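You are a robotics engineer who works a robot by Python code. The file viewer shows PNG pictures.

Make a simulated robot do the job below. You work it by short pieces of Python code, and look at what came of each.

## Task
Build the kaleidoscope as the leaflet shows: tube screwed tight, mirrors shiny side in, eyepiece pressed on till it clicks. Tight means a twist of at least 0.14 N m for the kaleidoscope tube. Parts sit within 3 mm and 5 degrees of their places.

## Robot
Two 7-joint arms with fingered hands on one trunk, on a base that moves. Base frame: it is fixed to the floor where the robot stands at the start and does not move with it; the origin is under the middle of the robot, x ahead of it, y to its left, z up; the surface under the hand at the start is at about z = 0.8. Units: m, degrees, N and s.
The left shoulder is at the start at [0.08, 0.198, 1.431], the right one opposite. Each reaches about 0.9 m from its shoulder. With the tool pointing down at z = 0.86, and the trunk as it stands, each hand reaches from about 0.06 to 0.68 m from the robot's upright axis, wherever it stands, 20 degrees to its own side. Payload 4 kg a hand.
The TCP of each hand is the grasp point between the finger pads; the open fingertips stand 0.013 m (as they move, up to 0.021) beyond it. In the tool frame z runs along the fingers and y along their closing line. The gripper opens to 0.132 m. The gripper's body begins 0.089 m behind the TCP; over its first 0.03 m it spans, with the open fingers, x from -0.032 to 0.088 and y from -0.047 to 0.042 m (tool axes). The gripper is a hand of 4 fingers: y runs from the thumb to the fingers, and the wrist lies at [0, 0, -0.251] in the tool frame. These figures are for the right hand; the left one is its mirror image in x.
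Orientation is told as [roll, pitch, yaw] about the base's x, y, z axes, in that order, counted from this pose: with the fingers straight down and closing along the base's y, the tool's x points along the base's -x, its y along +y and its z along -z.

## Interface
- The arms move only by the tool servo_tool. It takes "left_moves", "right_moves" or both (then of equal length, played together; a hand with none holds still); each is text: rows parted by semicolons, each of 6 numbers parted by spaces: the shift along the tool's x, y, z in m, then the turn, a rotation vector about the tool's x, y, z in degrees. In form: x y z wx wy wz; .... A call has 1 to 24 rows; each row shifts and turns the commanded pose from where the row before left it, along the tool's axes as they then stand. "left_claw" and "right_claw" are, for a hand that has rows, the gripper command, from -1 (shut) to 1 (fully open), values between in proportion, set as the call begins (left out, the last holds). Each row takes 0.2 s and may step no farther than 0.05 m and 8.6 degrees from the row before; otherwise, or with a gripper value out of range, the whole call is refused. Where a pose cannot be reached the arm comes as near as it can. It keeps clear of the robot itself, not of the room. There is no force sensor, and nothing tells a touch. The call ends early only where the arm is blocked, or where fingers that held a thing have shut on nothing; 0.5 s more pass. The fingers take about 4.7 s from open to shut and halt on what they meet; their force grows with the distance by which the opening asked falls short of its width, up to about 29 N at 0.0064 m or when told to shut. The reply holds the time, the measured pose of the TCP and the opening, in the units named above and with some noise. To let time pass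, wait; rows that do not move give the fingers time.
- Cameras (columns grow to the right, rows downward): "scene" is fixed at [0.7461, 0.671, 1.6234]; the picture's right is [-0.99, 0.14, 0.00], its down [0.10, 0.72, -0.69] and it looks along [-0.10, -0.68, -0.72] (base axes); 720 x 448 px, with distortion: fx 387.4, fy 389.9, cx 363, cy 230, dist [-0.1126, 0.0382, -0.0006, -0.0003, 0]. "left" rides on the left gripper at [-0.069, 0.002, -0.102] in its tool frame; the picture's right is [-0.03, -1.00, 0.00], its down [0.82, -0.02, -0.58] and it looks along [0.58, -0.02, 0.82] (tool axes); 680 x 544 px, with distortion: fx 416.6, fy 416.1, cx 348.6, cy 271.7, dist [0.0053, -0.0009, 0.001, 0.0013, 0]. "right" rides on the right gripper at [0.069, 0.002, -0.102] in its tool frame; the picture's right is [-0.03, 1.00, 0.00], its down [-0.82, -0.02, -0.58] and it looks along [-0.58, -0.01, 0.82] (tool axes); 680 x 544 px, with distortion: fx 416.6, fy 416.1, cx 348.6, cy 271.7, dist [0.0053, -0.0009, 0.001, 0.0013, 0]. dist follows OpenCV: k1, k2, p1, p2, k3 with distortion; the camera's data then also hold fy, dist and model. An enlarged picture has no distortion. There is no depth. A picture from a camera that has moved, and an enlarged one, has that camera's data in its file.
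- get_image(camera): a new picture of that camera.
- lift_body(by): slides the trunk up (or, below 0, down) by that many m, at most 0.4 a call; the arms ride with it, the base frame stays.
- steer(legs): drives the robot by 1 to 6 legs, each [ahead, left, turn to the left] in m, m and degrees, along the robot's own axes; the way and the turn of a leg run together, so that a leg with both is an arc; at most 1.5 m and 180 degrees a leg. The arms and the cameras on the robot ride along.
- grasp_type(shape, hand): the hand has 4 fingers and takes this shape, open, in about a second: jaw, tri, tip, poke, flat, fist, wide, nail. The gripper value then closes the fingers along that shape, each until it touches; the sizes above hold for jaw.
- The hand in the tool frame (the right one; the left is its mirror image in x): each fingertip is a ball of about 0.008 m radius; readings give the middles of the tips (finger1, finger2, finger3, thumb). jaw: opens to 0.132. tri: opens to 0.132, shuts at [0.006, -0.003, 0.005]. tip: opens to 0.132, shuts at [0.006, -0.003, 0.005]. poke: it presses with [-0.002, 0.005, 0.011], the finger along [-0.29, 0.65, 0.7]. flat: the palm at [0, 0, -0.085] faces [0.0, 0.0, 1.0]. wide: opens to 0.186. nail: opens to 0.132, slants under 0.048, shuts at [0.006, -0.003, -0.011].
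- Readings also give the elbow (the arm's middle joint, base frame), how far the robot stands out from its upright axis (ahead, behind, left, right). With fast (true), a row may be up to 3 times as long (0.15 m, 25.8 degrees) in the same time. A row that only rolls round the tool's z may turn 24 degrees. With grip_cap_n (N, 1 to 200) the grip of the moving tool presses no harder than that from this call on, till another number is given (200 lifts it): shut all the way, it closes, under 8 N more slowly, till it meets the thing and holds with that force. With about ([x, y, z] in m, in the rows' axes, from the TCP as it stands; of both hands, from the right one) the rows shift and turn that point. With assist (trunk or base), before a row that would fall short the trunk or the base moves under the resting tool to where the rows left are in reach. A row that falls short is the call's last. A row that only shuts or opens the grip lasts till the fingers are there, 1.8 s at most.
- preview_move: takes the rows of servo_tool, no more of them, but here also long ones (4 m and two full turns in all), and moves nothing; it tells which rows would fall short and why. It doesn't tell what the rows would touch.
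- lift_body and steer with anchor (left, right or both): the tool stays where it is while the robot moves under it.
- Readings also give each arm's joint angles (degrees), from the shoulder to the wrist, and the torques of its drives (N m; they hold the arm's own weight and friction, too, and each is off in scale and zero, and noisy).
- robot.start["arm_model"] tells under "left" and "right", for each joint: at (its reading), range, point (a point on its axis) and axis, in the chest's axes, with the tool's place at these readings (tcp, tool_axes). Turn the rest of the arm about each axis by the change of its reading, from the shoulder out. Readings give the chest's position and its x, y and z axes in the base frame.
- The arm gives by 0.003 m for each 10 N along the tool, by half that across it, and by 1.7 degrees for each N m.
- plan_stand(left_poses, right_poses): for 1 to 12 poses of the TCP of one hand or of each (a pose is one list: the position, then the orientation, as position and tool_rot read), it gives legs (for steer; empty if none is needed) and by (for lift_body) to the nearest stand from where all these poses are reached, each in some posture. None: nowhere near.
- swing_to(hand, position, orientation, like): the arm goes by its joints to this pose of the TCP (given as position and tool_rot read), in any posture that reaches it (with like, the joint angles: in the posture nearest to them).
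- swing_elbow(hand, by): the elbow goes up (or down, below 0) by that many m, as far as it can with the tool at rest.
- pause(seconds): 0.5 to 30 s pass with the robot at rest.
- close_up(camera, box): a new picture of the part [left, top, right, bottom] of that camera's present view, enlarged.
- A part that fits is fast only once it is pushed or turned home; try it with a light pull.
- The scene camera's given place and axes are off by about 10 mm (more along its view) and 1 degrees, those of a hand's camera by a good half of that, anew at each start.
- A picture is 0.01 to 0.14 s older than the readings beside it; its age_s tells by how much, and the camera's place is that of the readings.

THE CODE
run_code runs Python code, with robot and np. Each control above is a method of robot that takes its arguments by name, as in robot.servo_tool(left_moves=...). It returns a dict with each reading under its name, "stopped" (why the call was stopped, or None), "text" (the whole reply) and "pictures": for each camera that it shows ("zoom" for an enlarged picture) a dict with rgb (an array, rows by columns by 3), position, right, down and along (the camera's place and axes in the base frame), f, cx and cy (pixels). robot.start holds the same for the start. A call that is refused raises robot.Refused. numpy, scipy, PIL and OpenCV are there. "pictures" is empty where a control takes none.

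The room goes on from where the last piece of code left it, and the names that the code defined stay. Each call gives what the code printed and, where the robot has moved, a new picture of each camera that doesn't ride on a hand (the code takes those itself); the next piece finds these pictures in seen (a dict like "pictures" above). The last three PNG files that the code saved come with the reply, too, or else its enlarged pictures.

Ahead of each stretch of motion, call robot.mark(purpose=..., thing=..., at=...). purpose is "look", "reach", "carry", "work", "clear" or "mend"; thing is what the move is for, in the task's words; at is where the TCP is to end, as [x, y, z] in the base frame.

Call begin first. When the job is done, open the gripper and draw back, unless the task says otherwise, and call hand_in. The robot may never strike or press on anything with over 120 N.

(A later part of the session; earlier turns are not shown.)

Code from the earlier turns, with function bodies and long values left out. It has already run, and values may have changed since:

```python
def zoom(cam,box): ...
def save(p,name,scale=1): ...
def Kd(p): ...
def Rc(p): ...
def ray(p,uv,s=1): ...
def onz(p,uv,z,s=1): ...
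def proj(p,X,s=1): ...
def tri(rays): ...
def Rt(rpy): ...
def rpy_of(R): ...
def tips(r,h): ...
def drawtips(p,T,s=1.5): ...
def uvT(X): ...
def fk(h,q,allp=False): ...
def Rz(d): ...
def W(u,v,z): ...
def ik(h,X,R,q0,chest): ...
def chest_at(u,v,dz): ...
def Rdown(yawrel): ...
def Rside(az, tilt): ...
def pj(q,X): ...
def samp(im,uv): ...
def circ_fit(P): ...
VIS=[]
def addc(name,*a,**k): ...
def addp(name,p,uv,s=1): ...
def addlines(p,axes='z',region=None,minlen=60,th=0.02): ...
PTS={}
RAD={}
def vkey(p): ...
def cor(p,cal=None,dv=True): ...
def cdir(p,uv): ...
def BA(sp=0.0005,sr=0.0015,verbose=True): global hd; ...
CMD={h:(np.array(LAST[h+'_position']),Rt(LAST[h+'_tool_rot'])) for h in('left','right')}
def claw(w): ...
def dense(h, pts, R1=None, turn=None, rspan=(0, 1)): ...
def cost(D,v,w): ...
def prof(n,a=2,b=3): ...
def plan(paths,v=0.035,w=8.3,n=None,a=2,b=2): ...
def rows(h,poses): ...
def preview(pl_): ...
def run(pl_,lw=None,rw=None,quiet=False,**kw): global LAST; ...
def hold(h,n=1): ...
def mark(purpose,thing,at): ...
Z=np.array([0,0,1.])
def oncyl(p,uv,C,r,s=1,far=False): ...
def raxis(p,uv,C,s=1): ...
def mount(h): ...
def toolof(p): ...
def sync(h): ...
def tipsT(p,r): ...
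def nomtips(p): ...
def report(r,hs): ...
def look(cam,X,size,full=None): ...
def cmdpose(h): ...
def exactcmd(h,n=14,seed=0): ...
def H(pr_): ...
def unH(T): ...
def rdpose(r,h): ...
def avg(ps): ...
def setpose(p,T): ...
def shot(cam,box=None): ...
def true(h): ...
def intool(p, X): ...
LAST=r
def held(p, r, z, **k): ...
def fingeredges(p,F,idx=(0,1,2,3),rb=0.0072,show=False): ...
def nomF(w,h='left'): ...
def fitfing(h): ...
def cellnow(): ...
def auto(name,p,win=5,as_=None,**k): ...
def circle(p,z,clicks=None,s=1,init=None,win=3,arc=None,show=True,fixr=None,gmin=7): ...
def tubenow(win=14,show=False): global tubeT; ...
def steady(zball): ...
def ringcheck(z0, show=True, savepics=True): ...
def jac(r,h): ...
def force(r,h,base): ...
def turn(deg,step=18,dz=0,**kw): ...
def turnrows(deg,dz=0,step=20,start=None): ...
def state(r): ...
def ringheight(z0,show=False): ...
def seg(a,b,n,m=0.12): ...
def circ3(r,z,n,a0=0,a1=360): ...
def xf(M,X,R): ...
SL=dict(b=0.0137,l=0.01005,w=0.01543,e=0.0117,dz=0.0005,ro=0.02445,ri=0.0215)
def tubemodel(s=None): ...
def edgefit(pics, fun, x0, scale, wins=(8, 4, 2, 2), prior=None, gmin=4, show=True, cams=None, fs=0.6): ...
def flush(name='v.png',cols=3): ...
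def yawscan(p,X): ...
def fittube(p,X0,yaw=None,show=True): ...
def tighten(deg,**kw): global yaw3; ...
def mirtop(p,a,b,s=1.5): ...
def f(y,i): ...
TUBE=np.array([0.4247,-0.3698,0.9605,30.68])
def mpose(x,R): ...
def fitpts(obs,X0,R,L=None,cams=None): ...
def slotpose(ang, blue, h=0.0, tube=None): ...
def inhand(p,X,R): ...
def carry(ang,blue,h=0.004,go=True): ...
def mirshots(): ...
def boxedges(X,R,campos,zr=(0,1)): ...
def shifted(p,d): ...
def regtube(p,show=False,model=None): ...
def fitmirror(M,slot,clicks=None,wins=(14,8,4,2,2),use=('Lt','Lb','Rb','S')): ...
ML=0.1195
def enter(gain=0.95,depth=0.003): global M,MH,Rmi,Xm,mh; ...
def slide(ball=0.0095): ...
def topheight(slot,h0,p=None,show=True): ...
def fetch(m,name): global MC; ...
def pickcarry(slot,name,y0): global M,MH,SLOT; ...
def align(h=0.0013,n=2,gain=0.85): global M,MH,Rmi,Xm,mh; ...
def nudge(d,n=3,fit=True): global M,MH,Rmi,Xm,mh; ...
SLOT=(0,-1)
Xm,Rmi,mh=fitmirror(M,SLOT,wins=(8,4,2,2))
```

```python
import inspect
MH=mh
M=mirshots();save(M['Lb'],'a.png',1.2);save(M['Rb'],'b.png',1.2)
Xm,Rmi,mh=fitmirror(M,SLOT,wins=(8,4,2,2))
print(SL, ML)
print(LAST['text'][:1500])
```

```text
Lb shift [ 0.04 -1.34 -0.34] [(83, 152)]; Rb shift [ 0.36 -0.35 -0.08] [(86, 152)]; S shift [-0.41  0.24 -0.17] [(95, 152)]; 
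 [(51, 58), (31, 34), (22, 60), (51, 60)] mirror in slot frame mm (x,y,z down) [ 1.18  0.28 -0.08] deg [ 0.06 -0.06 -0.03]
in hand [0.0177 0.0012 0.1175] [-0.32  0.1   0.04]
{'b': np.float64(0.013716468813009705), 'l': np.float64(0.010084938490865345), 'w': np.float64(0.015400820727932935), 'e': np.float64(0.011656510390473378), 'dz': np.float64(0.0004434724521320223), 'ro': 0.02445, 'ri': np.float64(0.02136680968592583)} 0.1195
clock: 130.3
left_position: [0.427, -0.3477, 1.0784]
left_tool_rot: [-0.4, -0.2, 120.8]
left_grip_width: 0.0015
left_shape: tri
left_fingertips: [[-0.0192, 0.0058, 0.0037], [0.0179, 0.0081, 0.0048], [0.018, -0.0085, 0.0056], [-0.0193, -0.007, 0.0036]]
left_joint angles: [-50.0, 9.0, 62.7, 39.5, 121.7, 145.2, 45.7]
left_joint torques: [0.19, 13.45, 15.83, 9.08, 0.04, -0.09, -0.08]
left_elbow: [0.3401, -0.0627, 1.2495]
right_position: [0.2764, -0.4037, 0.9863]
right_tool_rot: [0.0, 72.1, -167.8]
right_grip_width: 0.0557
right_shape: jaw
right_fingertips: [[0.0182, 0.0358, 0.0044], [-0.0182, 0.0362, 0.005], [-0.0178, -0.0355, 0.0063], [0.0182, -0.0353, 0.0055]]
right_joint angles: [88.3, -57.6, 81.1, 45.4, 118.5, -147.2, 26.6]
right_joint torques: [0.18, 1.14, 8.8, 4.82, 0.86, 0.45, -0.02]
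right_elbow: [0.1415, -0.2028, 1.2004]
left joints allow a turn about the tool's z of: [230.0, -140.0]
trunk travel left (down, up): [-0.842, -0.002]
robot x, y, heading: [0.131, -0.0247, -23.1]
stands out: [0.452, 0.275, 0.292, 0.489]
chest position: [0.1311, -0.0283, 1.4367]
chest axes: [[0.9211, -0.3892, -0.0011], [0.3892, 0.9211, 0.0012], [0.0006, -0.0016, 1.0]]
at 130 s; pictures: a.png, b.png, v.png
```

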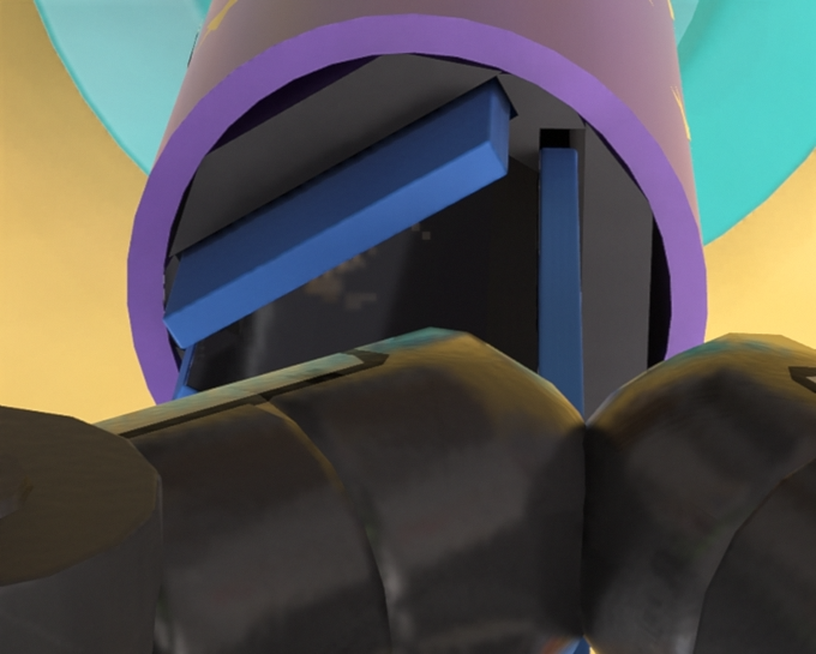

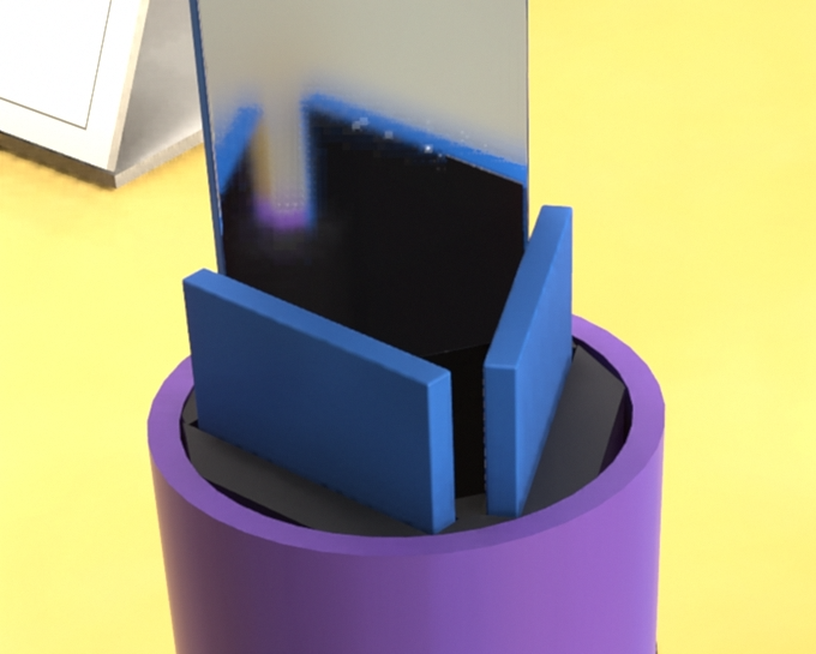

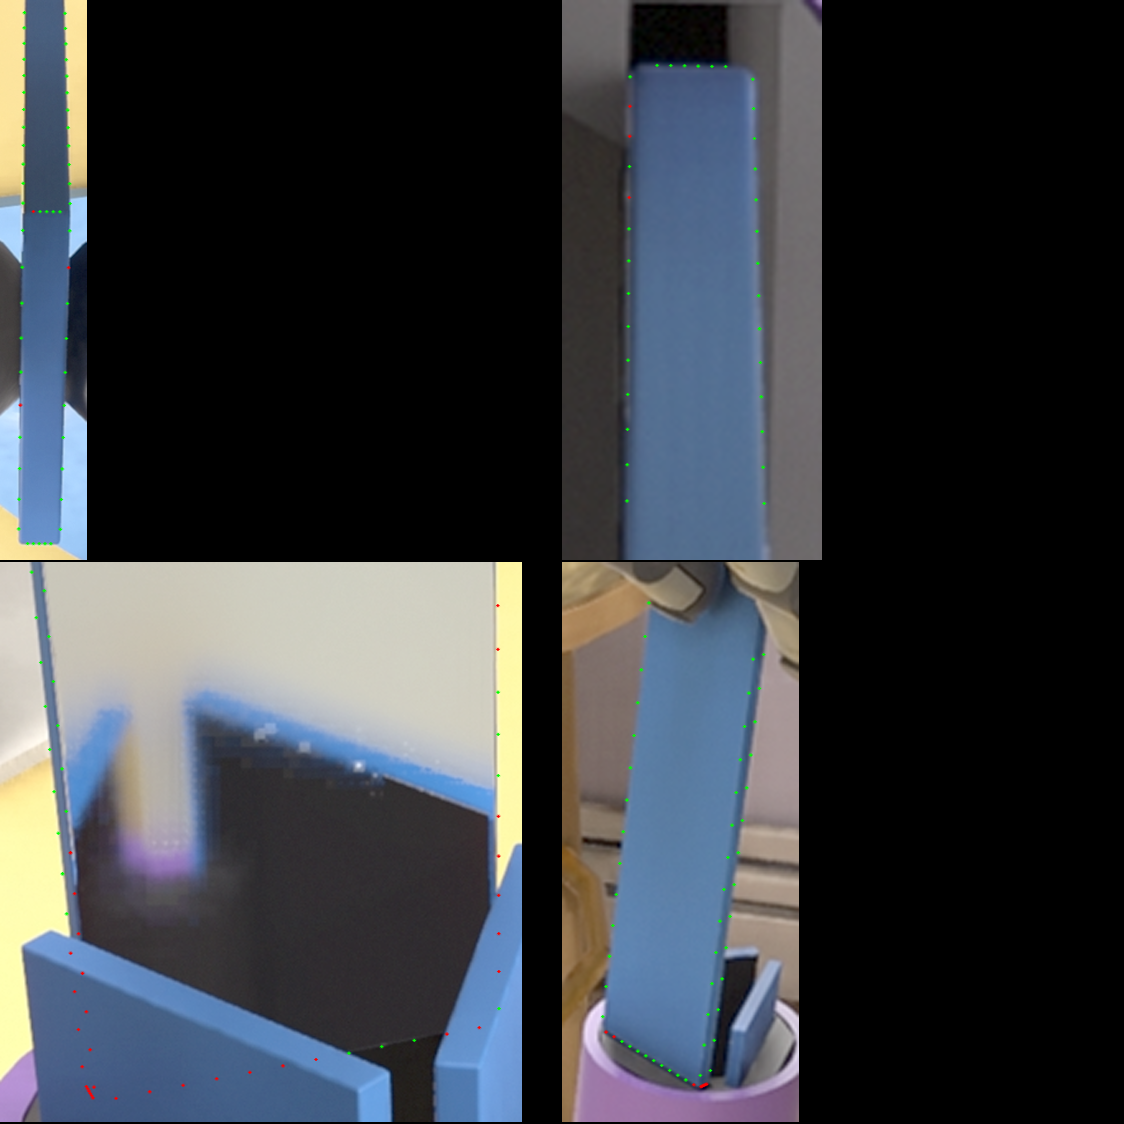

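```python
mark('carry','third mirror',CMD['left'][0]-0.098*Z)
nudge([-0.4,-0.15,-0.5])
```

```text
left t 131.0 pos [ 0.4261 -0.3483  1.0773] err mm [-0.7 -0.5 -1.3] deg [-0.01 -0.12  0.31] read-true [-0.3  1.1  0.5] w 0.0015 
   q [-50.0, 8.7, 63.1, 39.5, 121.5, 145.4, 45.5] tq [0.27, 14.13, 15.34, 8.71, 0.12, -0.14, -0.03] trunk [-0.842, -0.002]
Lb shift [ 0.26 -0.18  0.24] [(80, 152)]; Rb shift [ 0.36 -0.45 -0.02] [(85, 152)]; S shift [-0.38  0.27 -0.22] [(100, 152)]; 
 [(51, 58), (23, 34), (24, 60), (54, 60)] mirror in slot frame mm (x,y,z down) [-0.54 -0.47 -0.34] deg [ 0.12 -0.34 -0.05]
in hand [0.0174 0.0011 0.1175] [-0.28 -0.15  0.02]
asked [-0.4  -0.15 -0.5 ] got [-1.72 -0.75 -0.26]
at 131 s; pictures: scene, a.png, b.png, v.png
```

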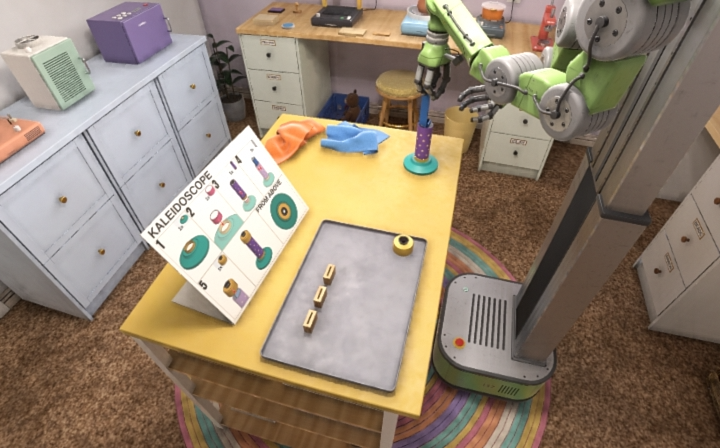

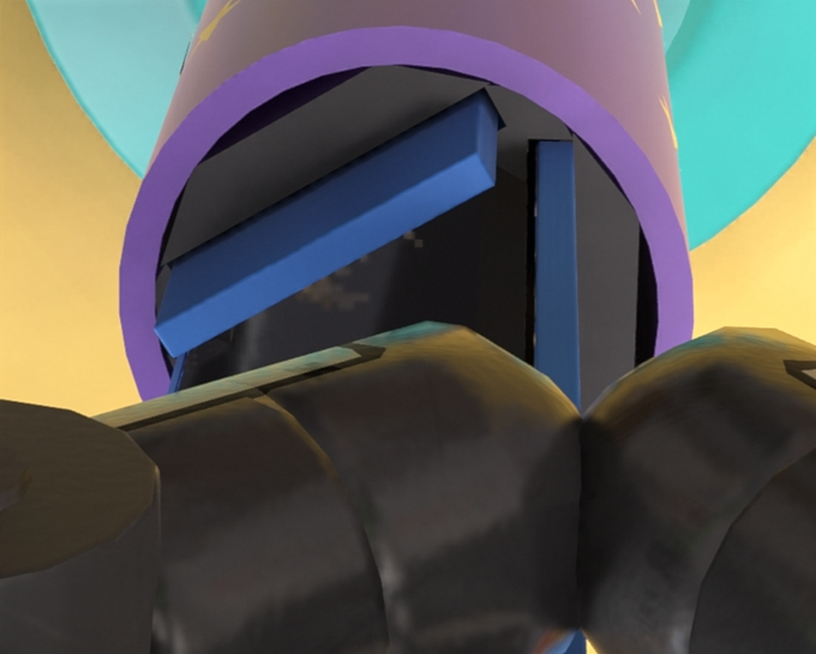

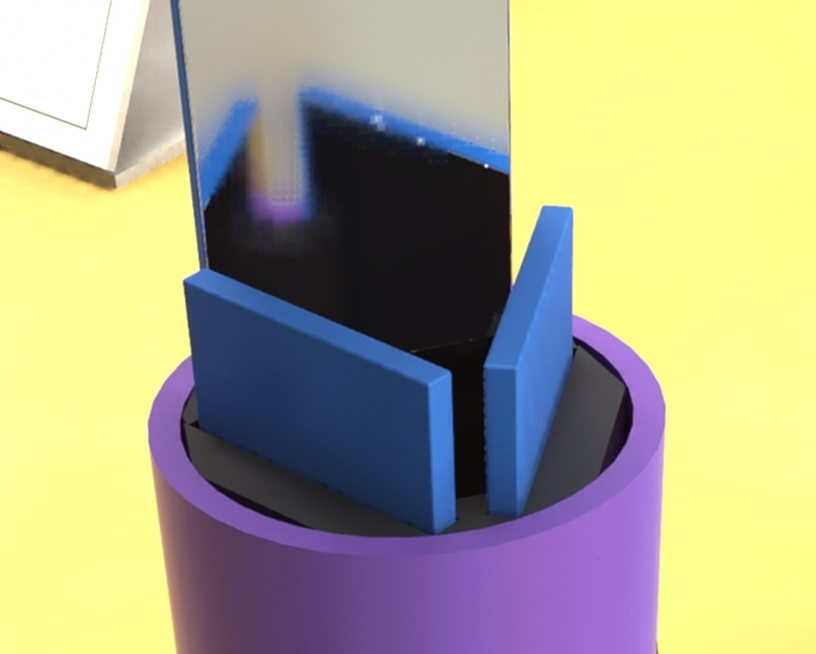

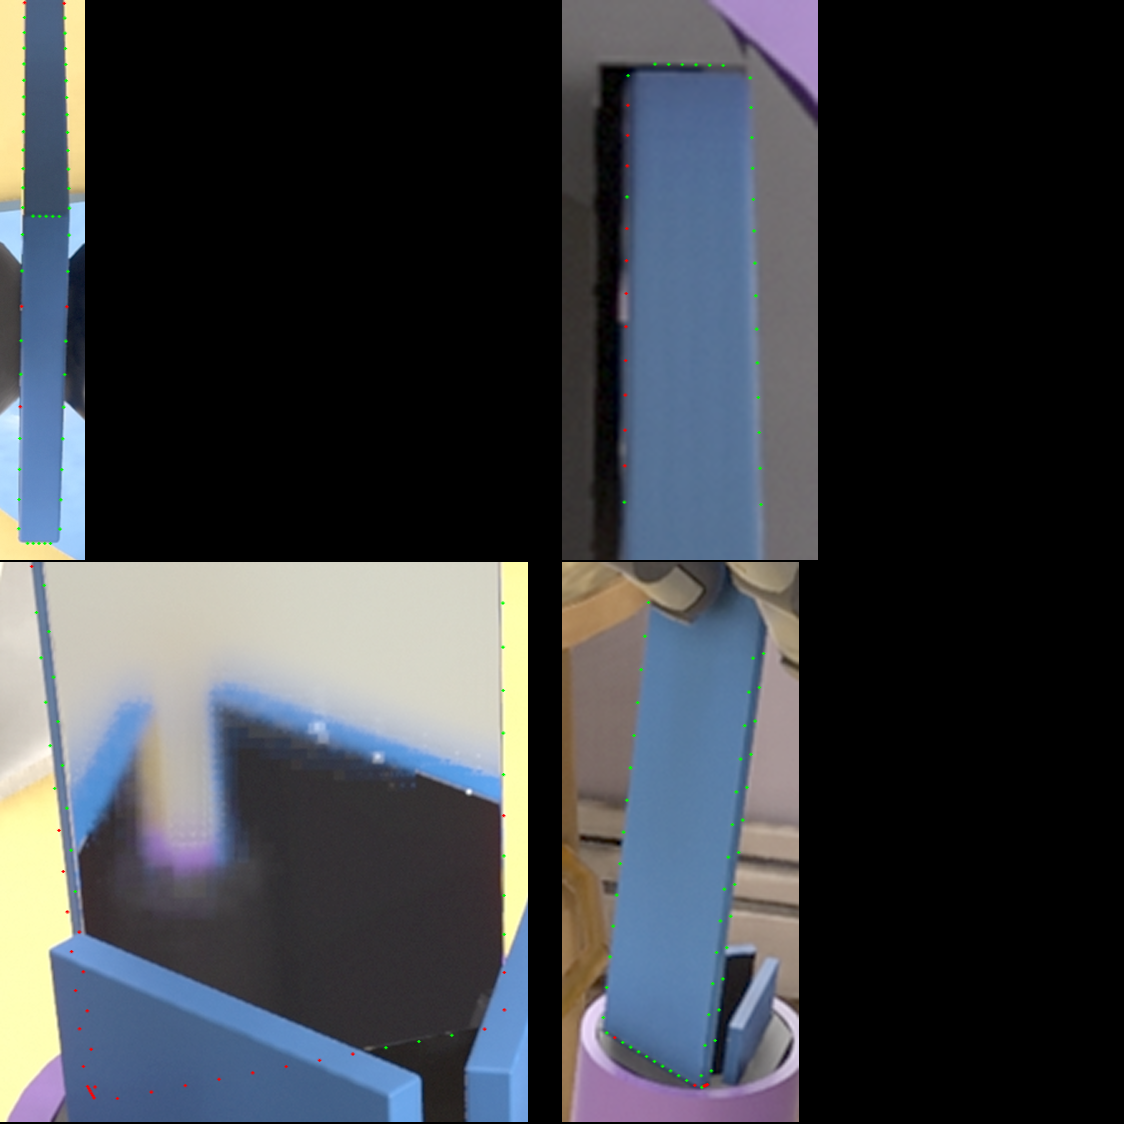

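```python
nudge([0.45,0.35,3.6],n=4)
```

```text
left t 132.2 pos [ 0.4258 -0.35    1.0746] err mm [-0.9 -1.7 -0.4] deg [-0.03 -0.06  0.23] read-true [0.6 1.1 0.2] w 0.0015 
   q [-50.0, 9.1, 62.1, 39.8, 122.0, 144.8, 46.0] tq [-0.17, 13.59, 15.86, 9.18, 0.07, -0.04, -0.08] trunk [-0.842, -0.002]
Lb shift [ 1.01 -0.36 -0.27] [(84, 152)]; Rb shift [ 0.46 -0.56 -0.05] [(85, 152)]; S shift [-0.41  0.24 -0.18] [(103, 152)]; 
 [(48, 58), (28, 34), (16, 60), (42, 60)] mirror in slot frame mm (x,y,z down) [0.54 0.01 2.88] deg [ 0.08 -0.38  0.02]
in hand [0.0169 0.0011 0.1172] [-0.28 -0.18  0.03]
asked [0.45 0.35 3.6 ] got [1.08 0.48 3.22]
at 132 s; pictures: scene, a.png, b.png, v.png
```

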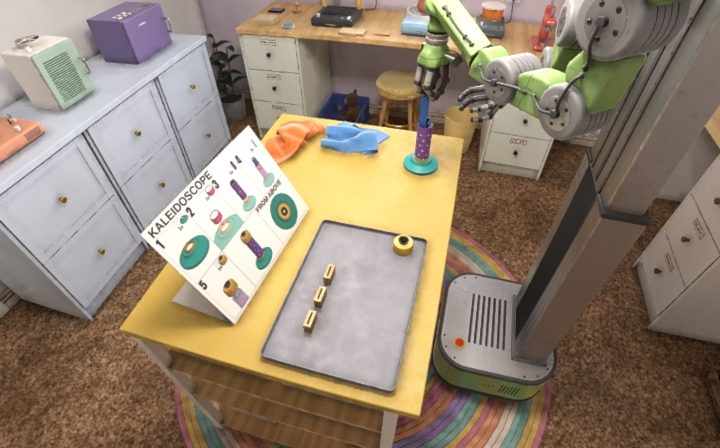

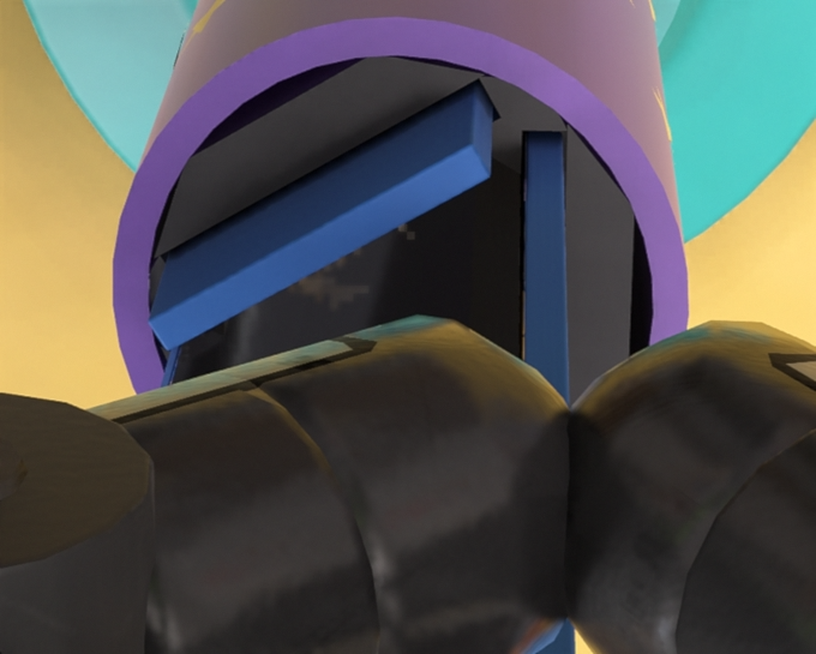

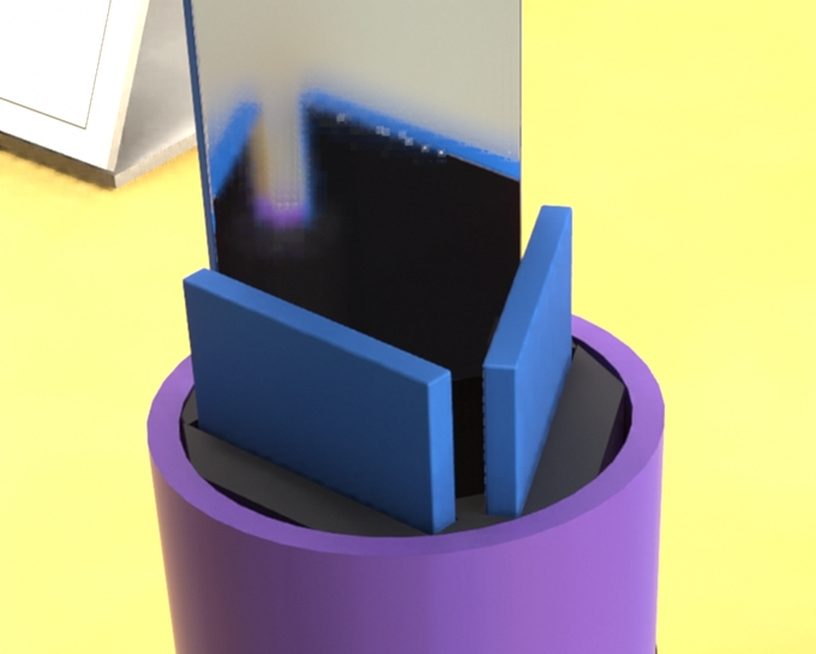

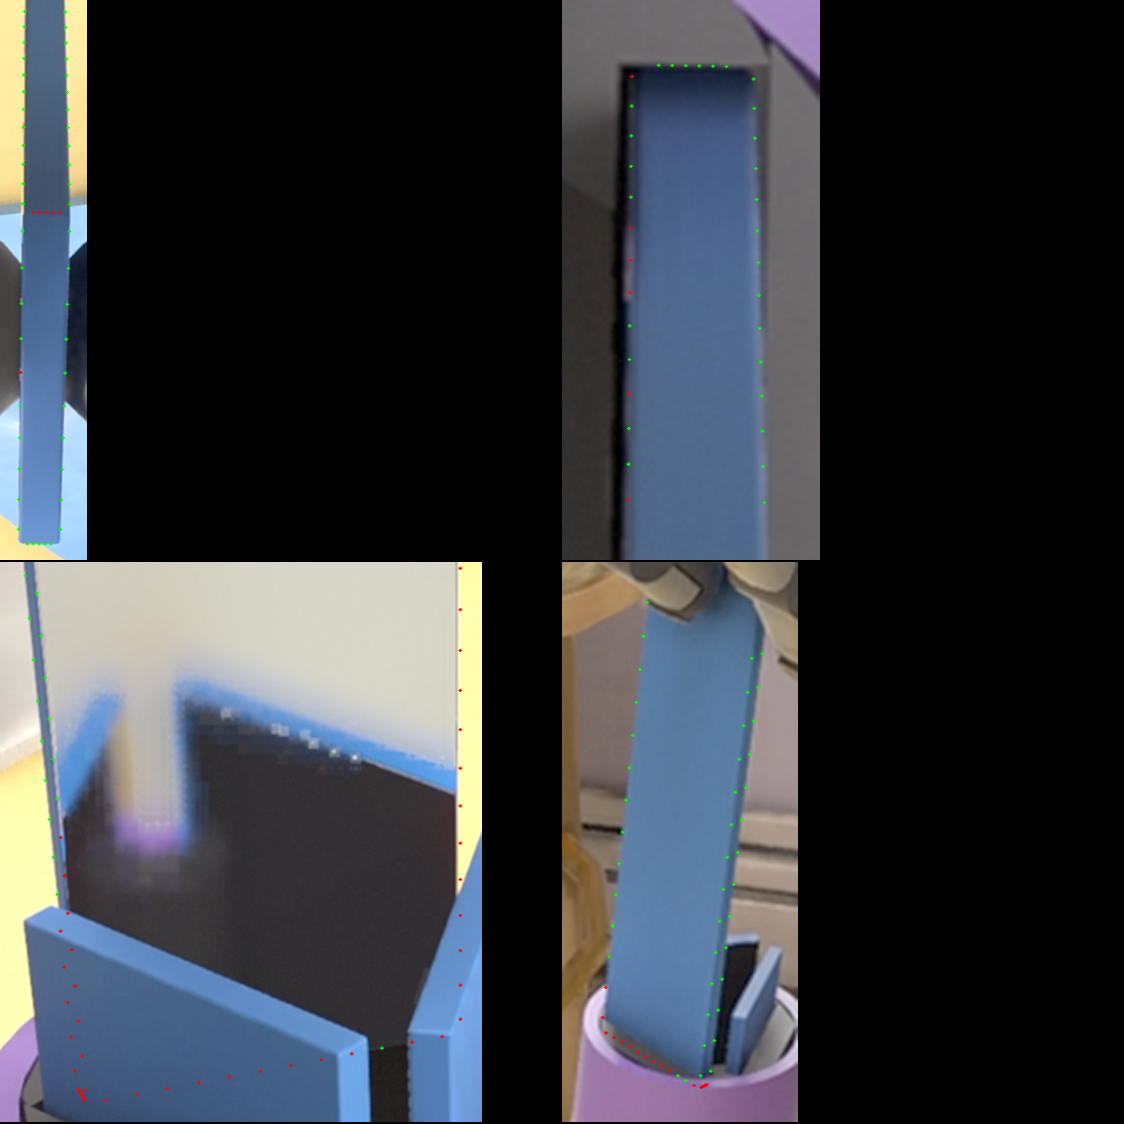

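```python
mh[2,3]=0.1175
r=slide(0.0145)
p=topheight(SLOT,0.022);save(p,'a.png',1.2);save(look('scene',TUBE[:3]+0.02*Z,0.08),'b.png',1.2);save(look('left',TUBE[:3]+0.01*Z,0.07),'c.png',1.2)
```

```text
left t 134.4 pos [ 0.4274 -0.3493  0.9796] err mm [ 1.2 -2.2 -0.6] deg [-0.03  0.07  0.29] read-true [0.3 0.3 0.6] w 0.0015 
   q [-49.9, 10.0, 44.7, 47.3, 134.5, 127.3, 58.3] tq [0.01, 13.53, 15.32, 9.45, 0.11, -0.13, -0.02] trunk [-0.842, -0.002]
[[-0.0192, 0.0058, 0.0037], [0.0179, 0.0081, 0.0048], [0.018, -0.0085, 0.0056], [-0.0193, -0.007, 0.0036]]
(0, -1) top above rim mm 21.86 side [-0.24 -0.1 ] [(21, 72)]
at 134 s; pictures: scene, a.png, b.png, c.png
```

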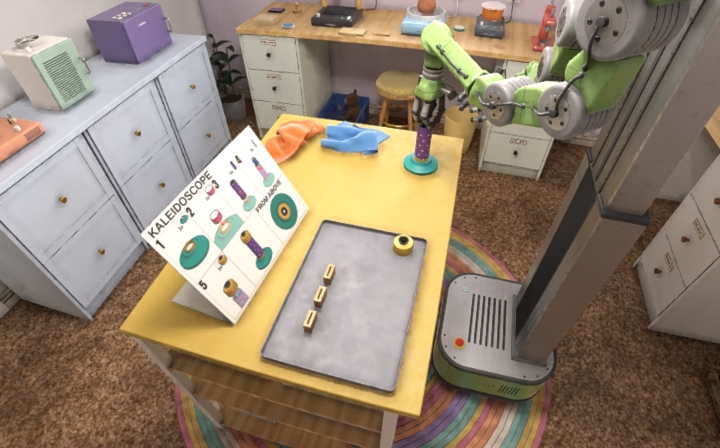

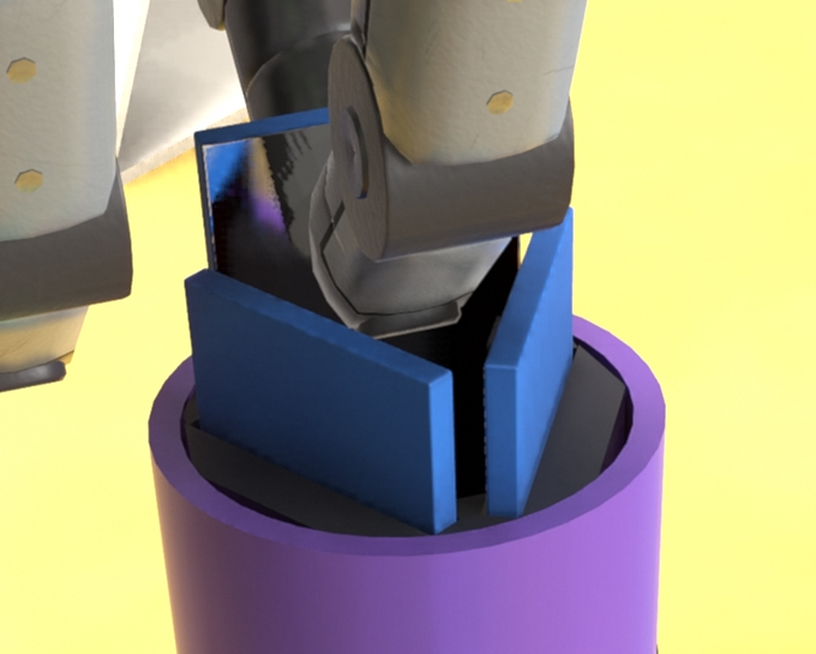

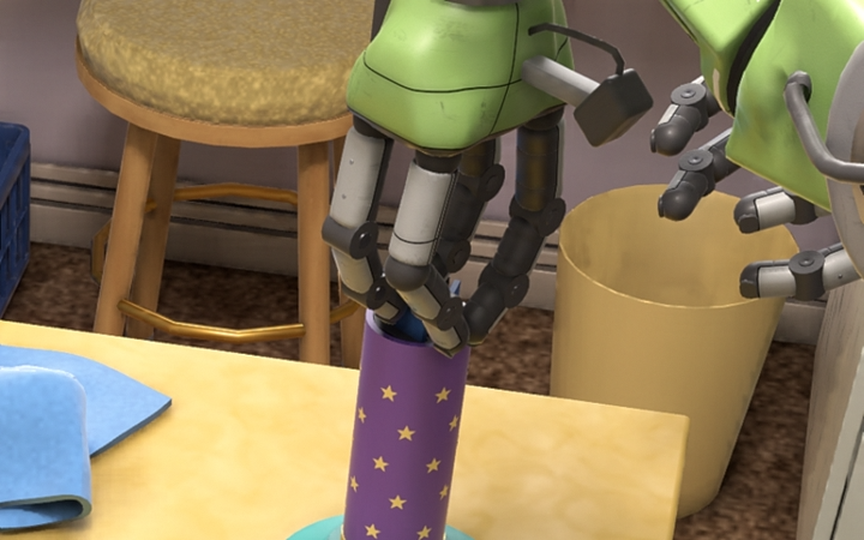

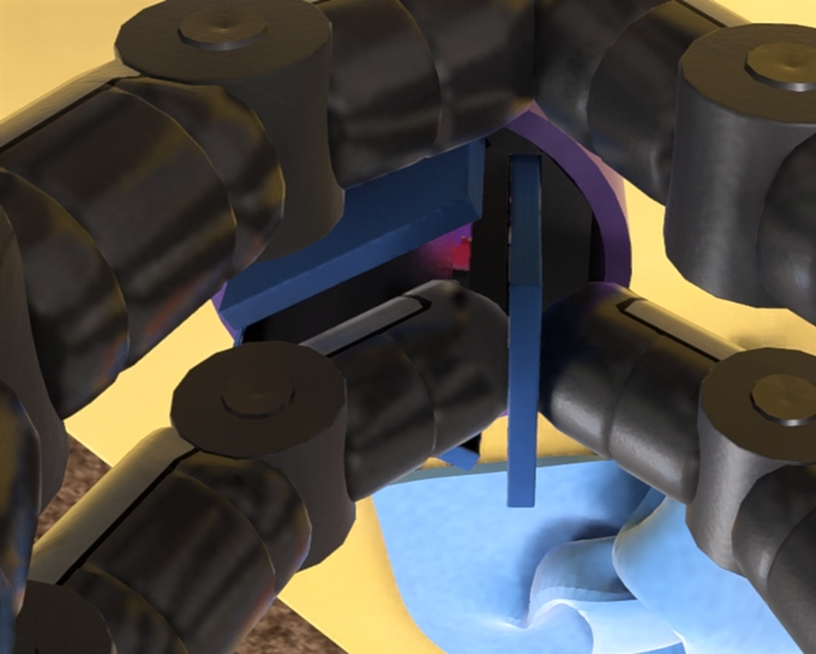

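```python
mark('clear','third mirror',CMD['left'][0]); r=run(hold('left',1),lw=0.013);print(r['left_fingertips'])
p=topheight(SLOT,0.014);topheight((240,-1),0.014,p);topheight((120,1),0.014,p);save(p,'a.png',1.2);save(look('left',TUBE[:3]+0.01*Z,0.07),'c.png',1.2);flush()
```

```text
left t 135.5 pos [ 0.4273 -0.3494  0.9798] err mm [ 1.1 -2.3 -0.4] deg [-0.05  0.05  0.28] read-true [0.3 0.4 0.7] w 0.0154 
   q [-49.9, 10.0, 44.7, 47.3, 134.5, 127.4, 58.3] tq [0.62, 13.82, 14.84, 8.78, 0.11, -0.06, -0.08] trunk [-0.842, -0.002]
[[-0.0169, 0.0164, 0.0044], [0.0178, 0.0143, 0.0052], [0.0183, -0.0139, 0.0052], [-0.019, -0.0155, 0.0049]]
(0, -1) top above rim mm 12.67 side [0.12 0.02] [(9, 72)]
(240, -1) top above rim mm 12.98 side [-0.08  0.04] [(40, 72)]
(120, 1) top above rim mm 12.73 side [-0.   -0.48] [(48, 72)]
at 136 s; pictures: scene, a.png, c.png, v.png
```

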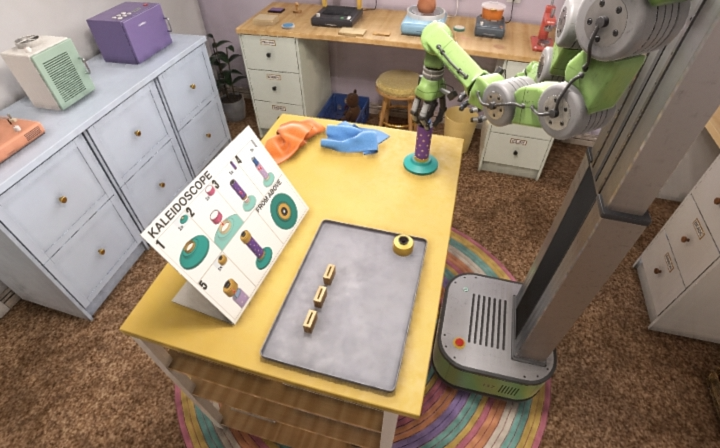

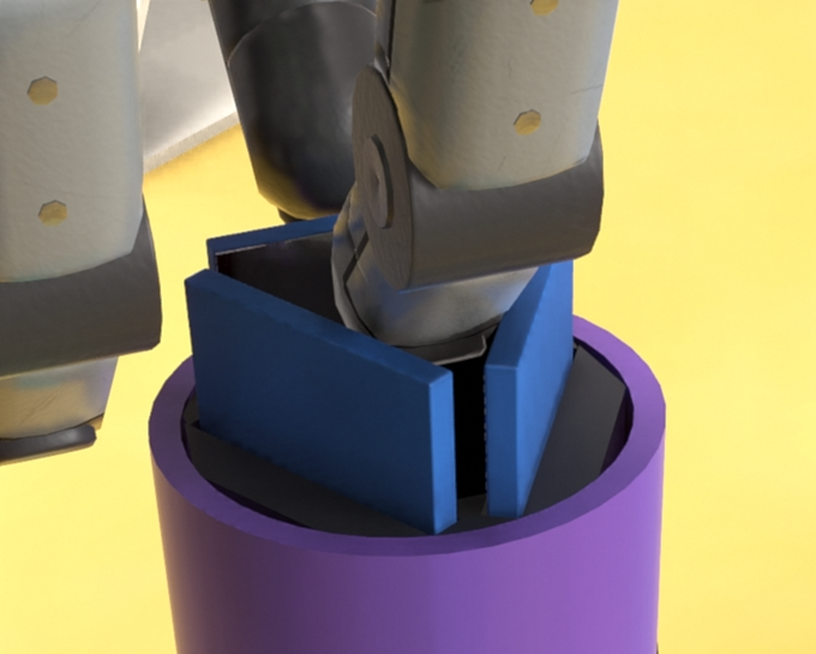

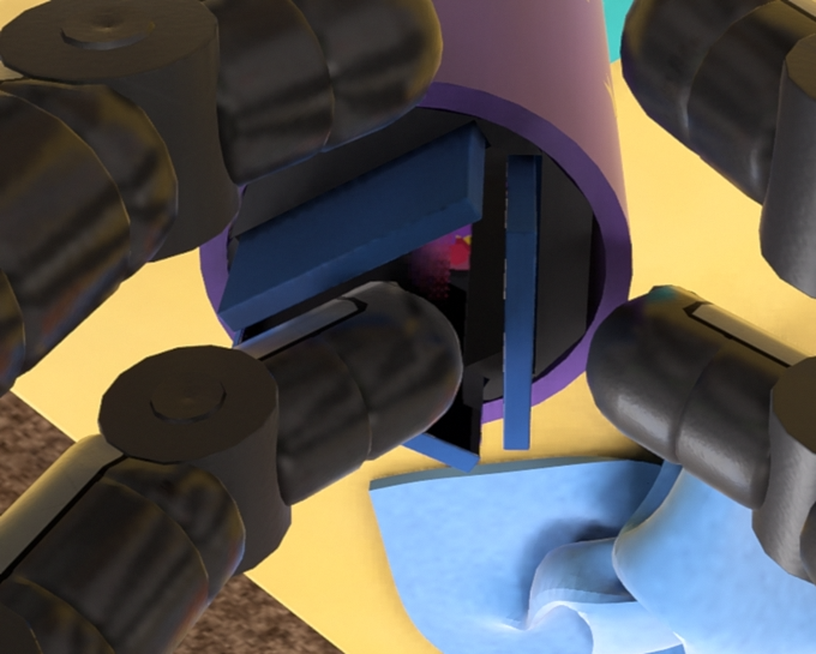

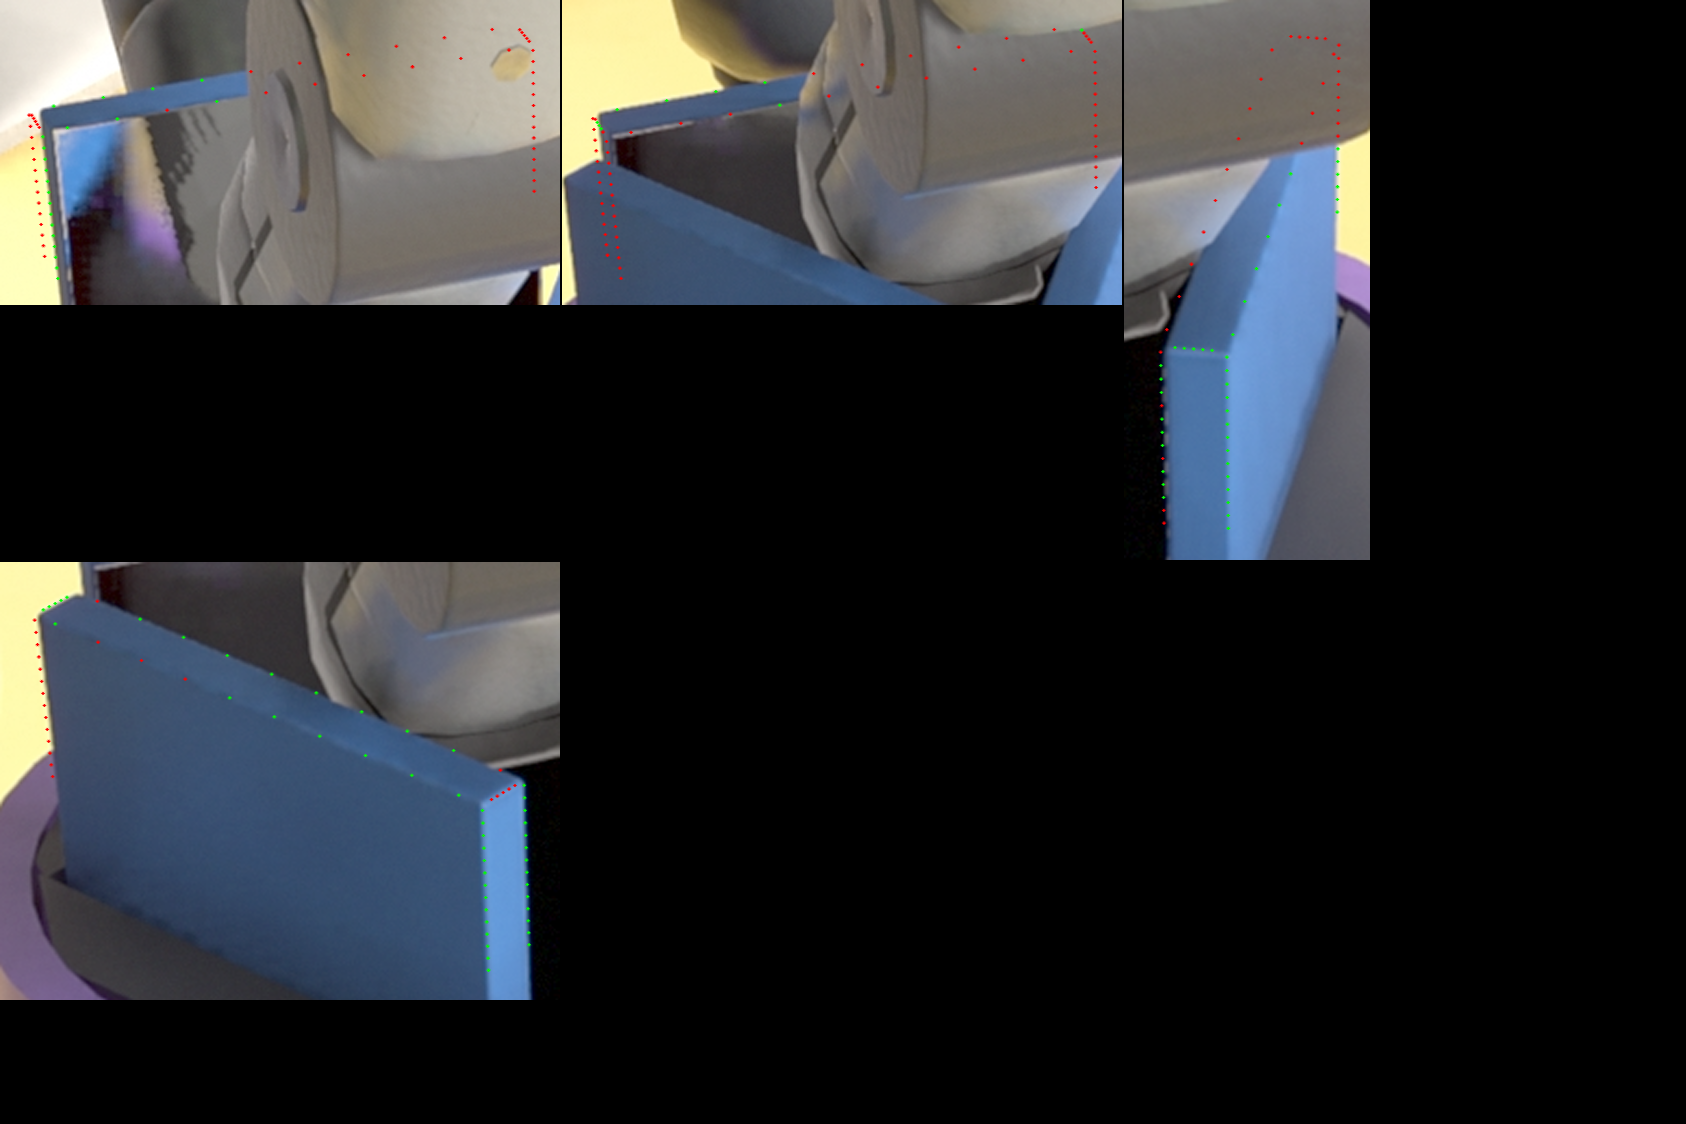

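```python
save(look('scene',PTS['eyeT']-0.01*Z,0.08),'a.png',1.4)
save(shot('scene',[190,190,310,320]),'b.png',1.8)
print({k:(v,RAD.get(k)) for k,v in PTS.items() if k.startswith('eye') or k.startswith('cup')})
```

```text
{'cup': (array([ 0.5619, -0.0071,  0.8402]), np.float64(0.014485573211474579)), 'eyeT': (array([ 0.5619, -0.0071,  0.8322]), np.float64(0.02600079331671866))}
at 136 s; pictures: a.png, b.png
```

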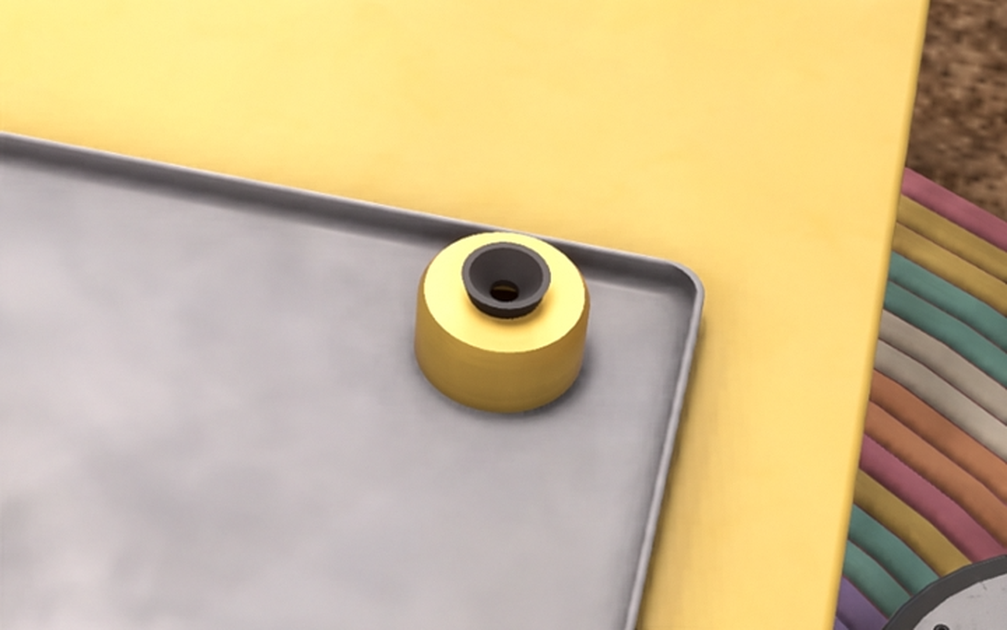

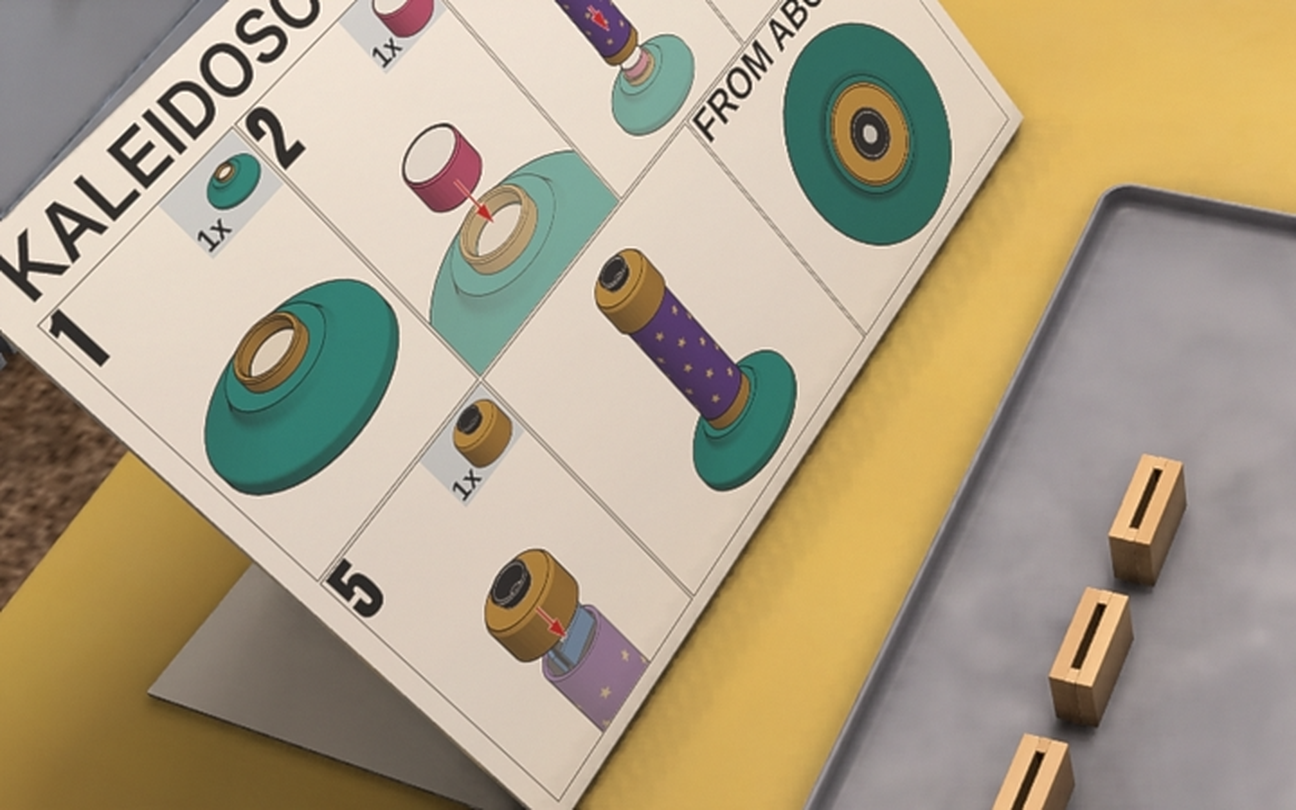

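```python
p0,R0=CMD['left'];n0=Rz(TUBE[3])@np.array([1.,0,0])
p1=p0+0.036*Z+0.002*n0
mark('clear','third mirror',p1)
r=run(plan({'left':dense('left',[p1])},v=0.02))
p=topheight(SLOT,0.014);topheight((240,-1),0.014,p);topheight((120,1),0.014,p);VIS.clear()
REF=dict(R=p,L=look('left',TUBE[:3]+0.006*Z,0.06),S=look('scene',TUBE[:3]-0.03*Z,0.1),Rw=look('right',TUBE[:3]+0.005*Z,0.09))
save(p,'a.png',1.2);save(REF['L'],'b.png',1.2);save(REF['S'],'c.png',1.4)
```

```text
left t 136.8 pos [ 0.4289 -0.3455  1.0168] err mm [1.  0.6 0.6] deg [-0.3  -0.02 60.51] read-true [0.3 0.6 0.5] w 0.0139 
   q [-49.6, 8.6, 51.0, 46.8, 129.5, 134.9, 53.0] tq [0.25, 13.48, 14.85, 8.48, 0.04, -0.05, -0.06] trunk [-0.842, -0.002]
(0, -1) top above rim mm 2.92 side [-0.27 -0.1 ] [(12, 72)]
(240, -1) top above rim mm 2.88 side [ 0. -0.] [(1, 58)]
(120, 1) top above rim mm 11.38 side [ 0.13 -0.01] [(9, 72)]
at 137 s; pictures: scene, a.png, b.png, c.png
```

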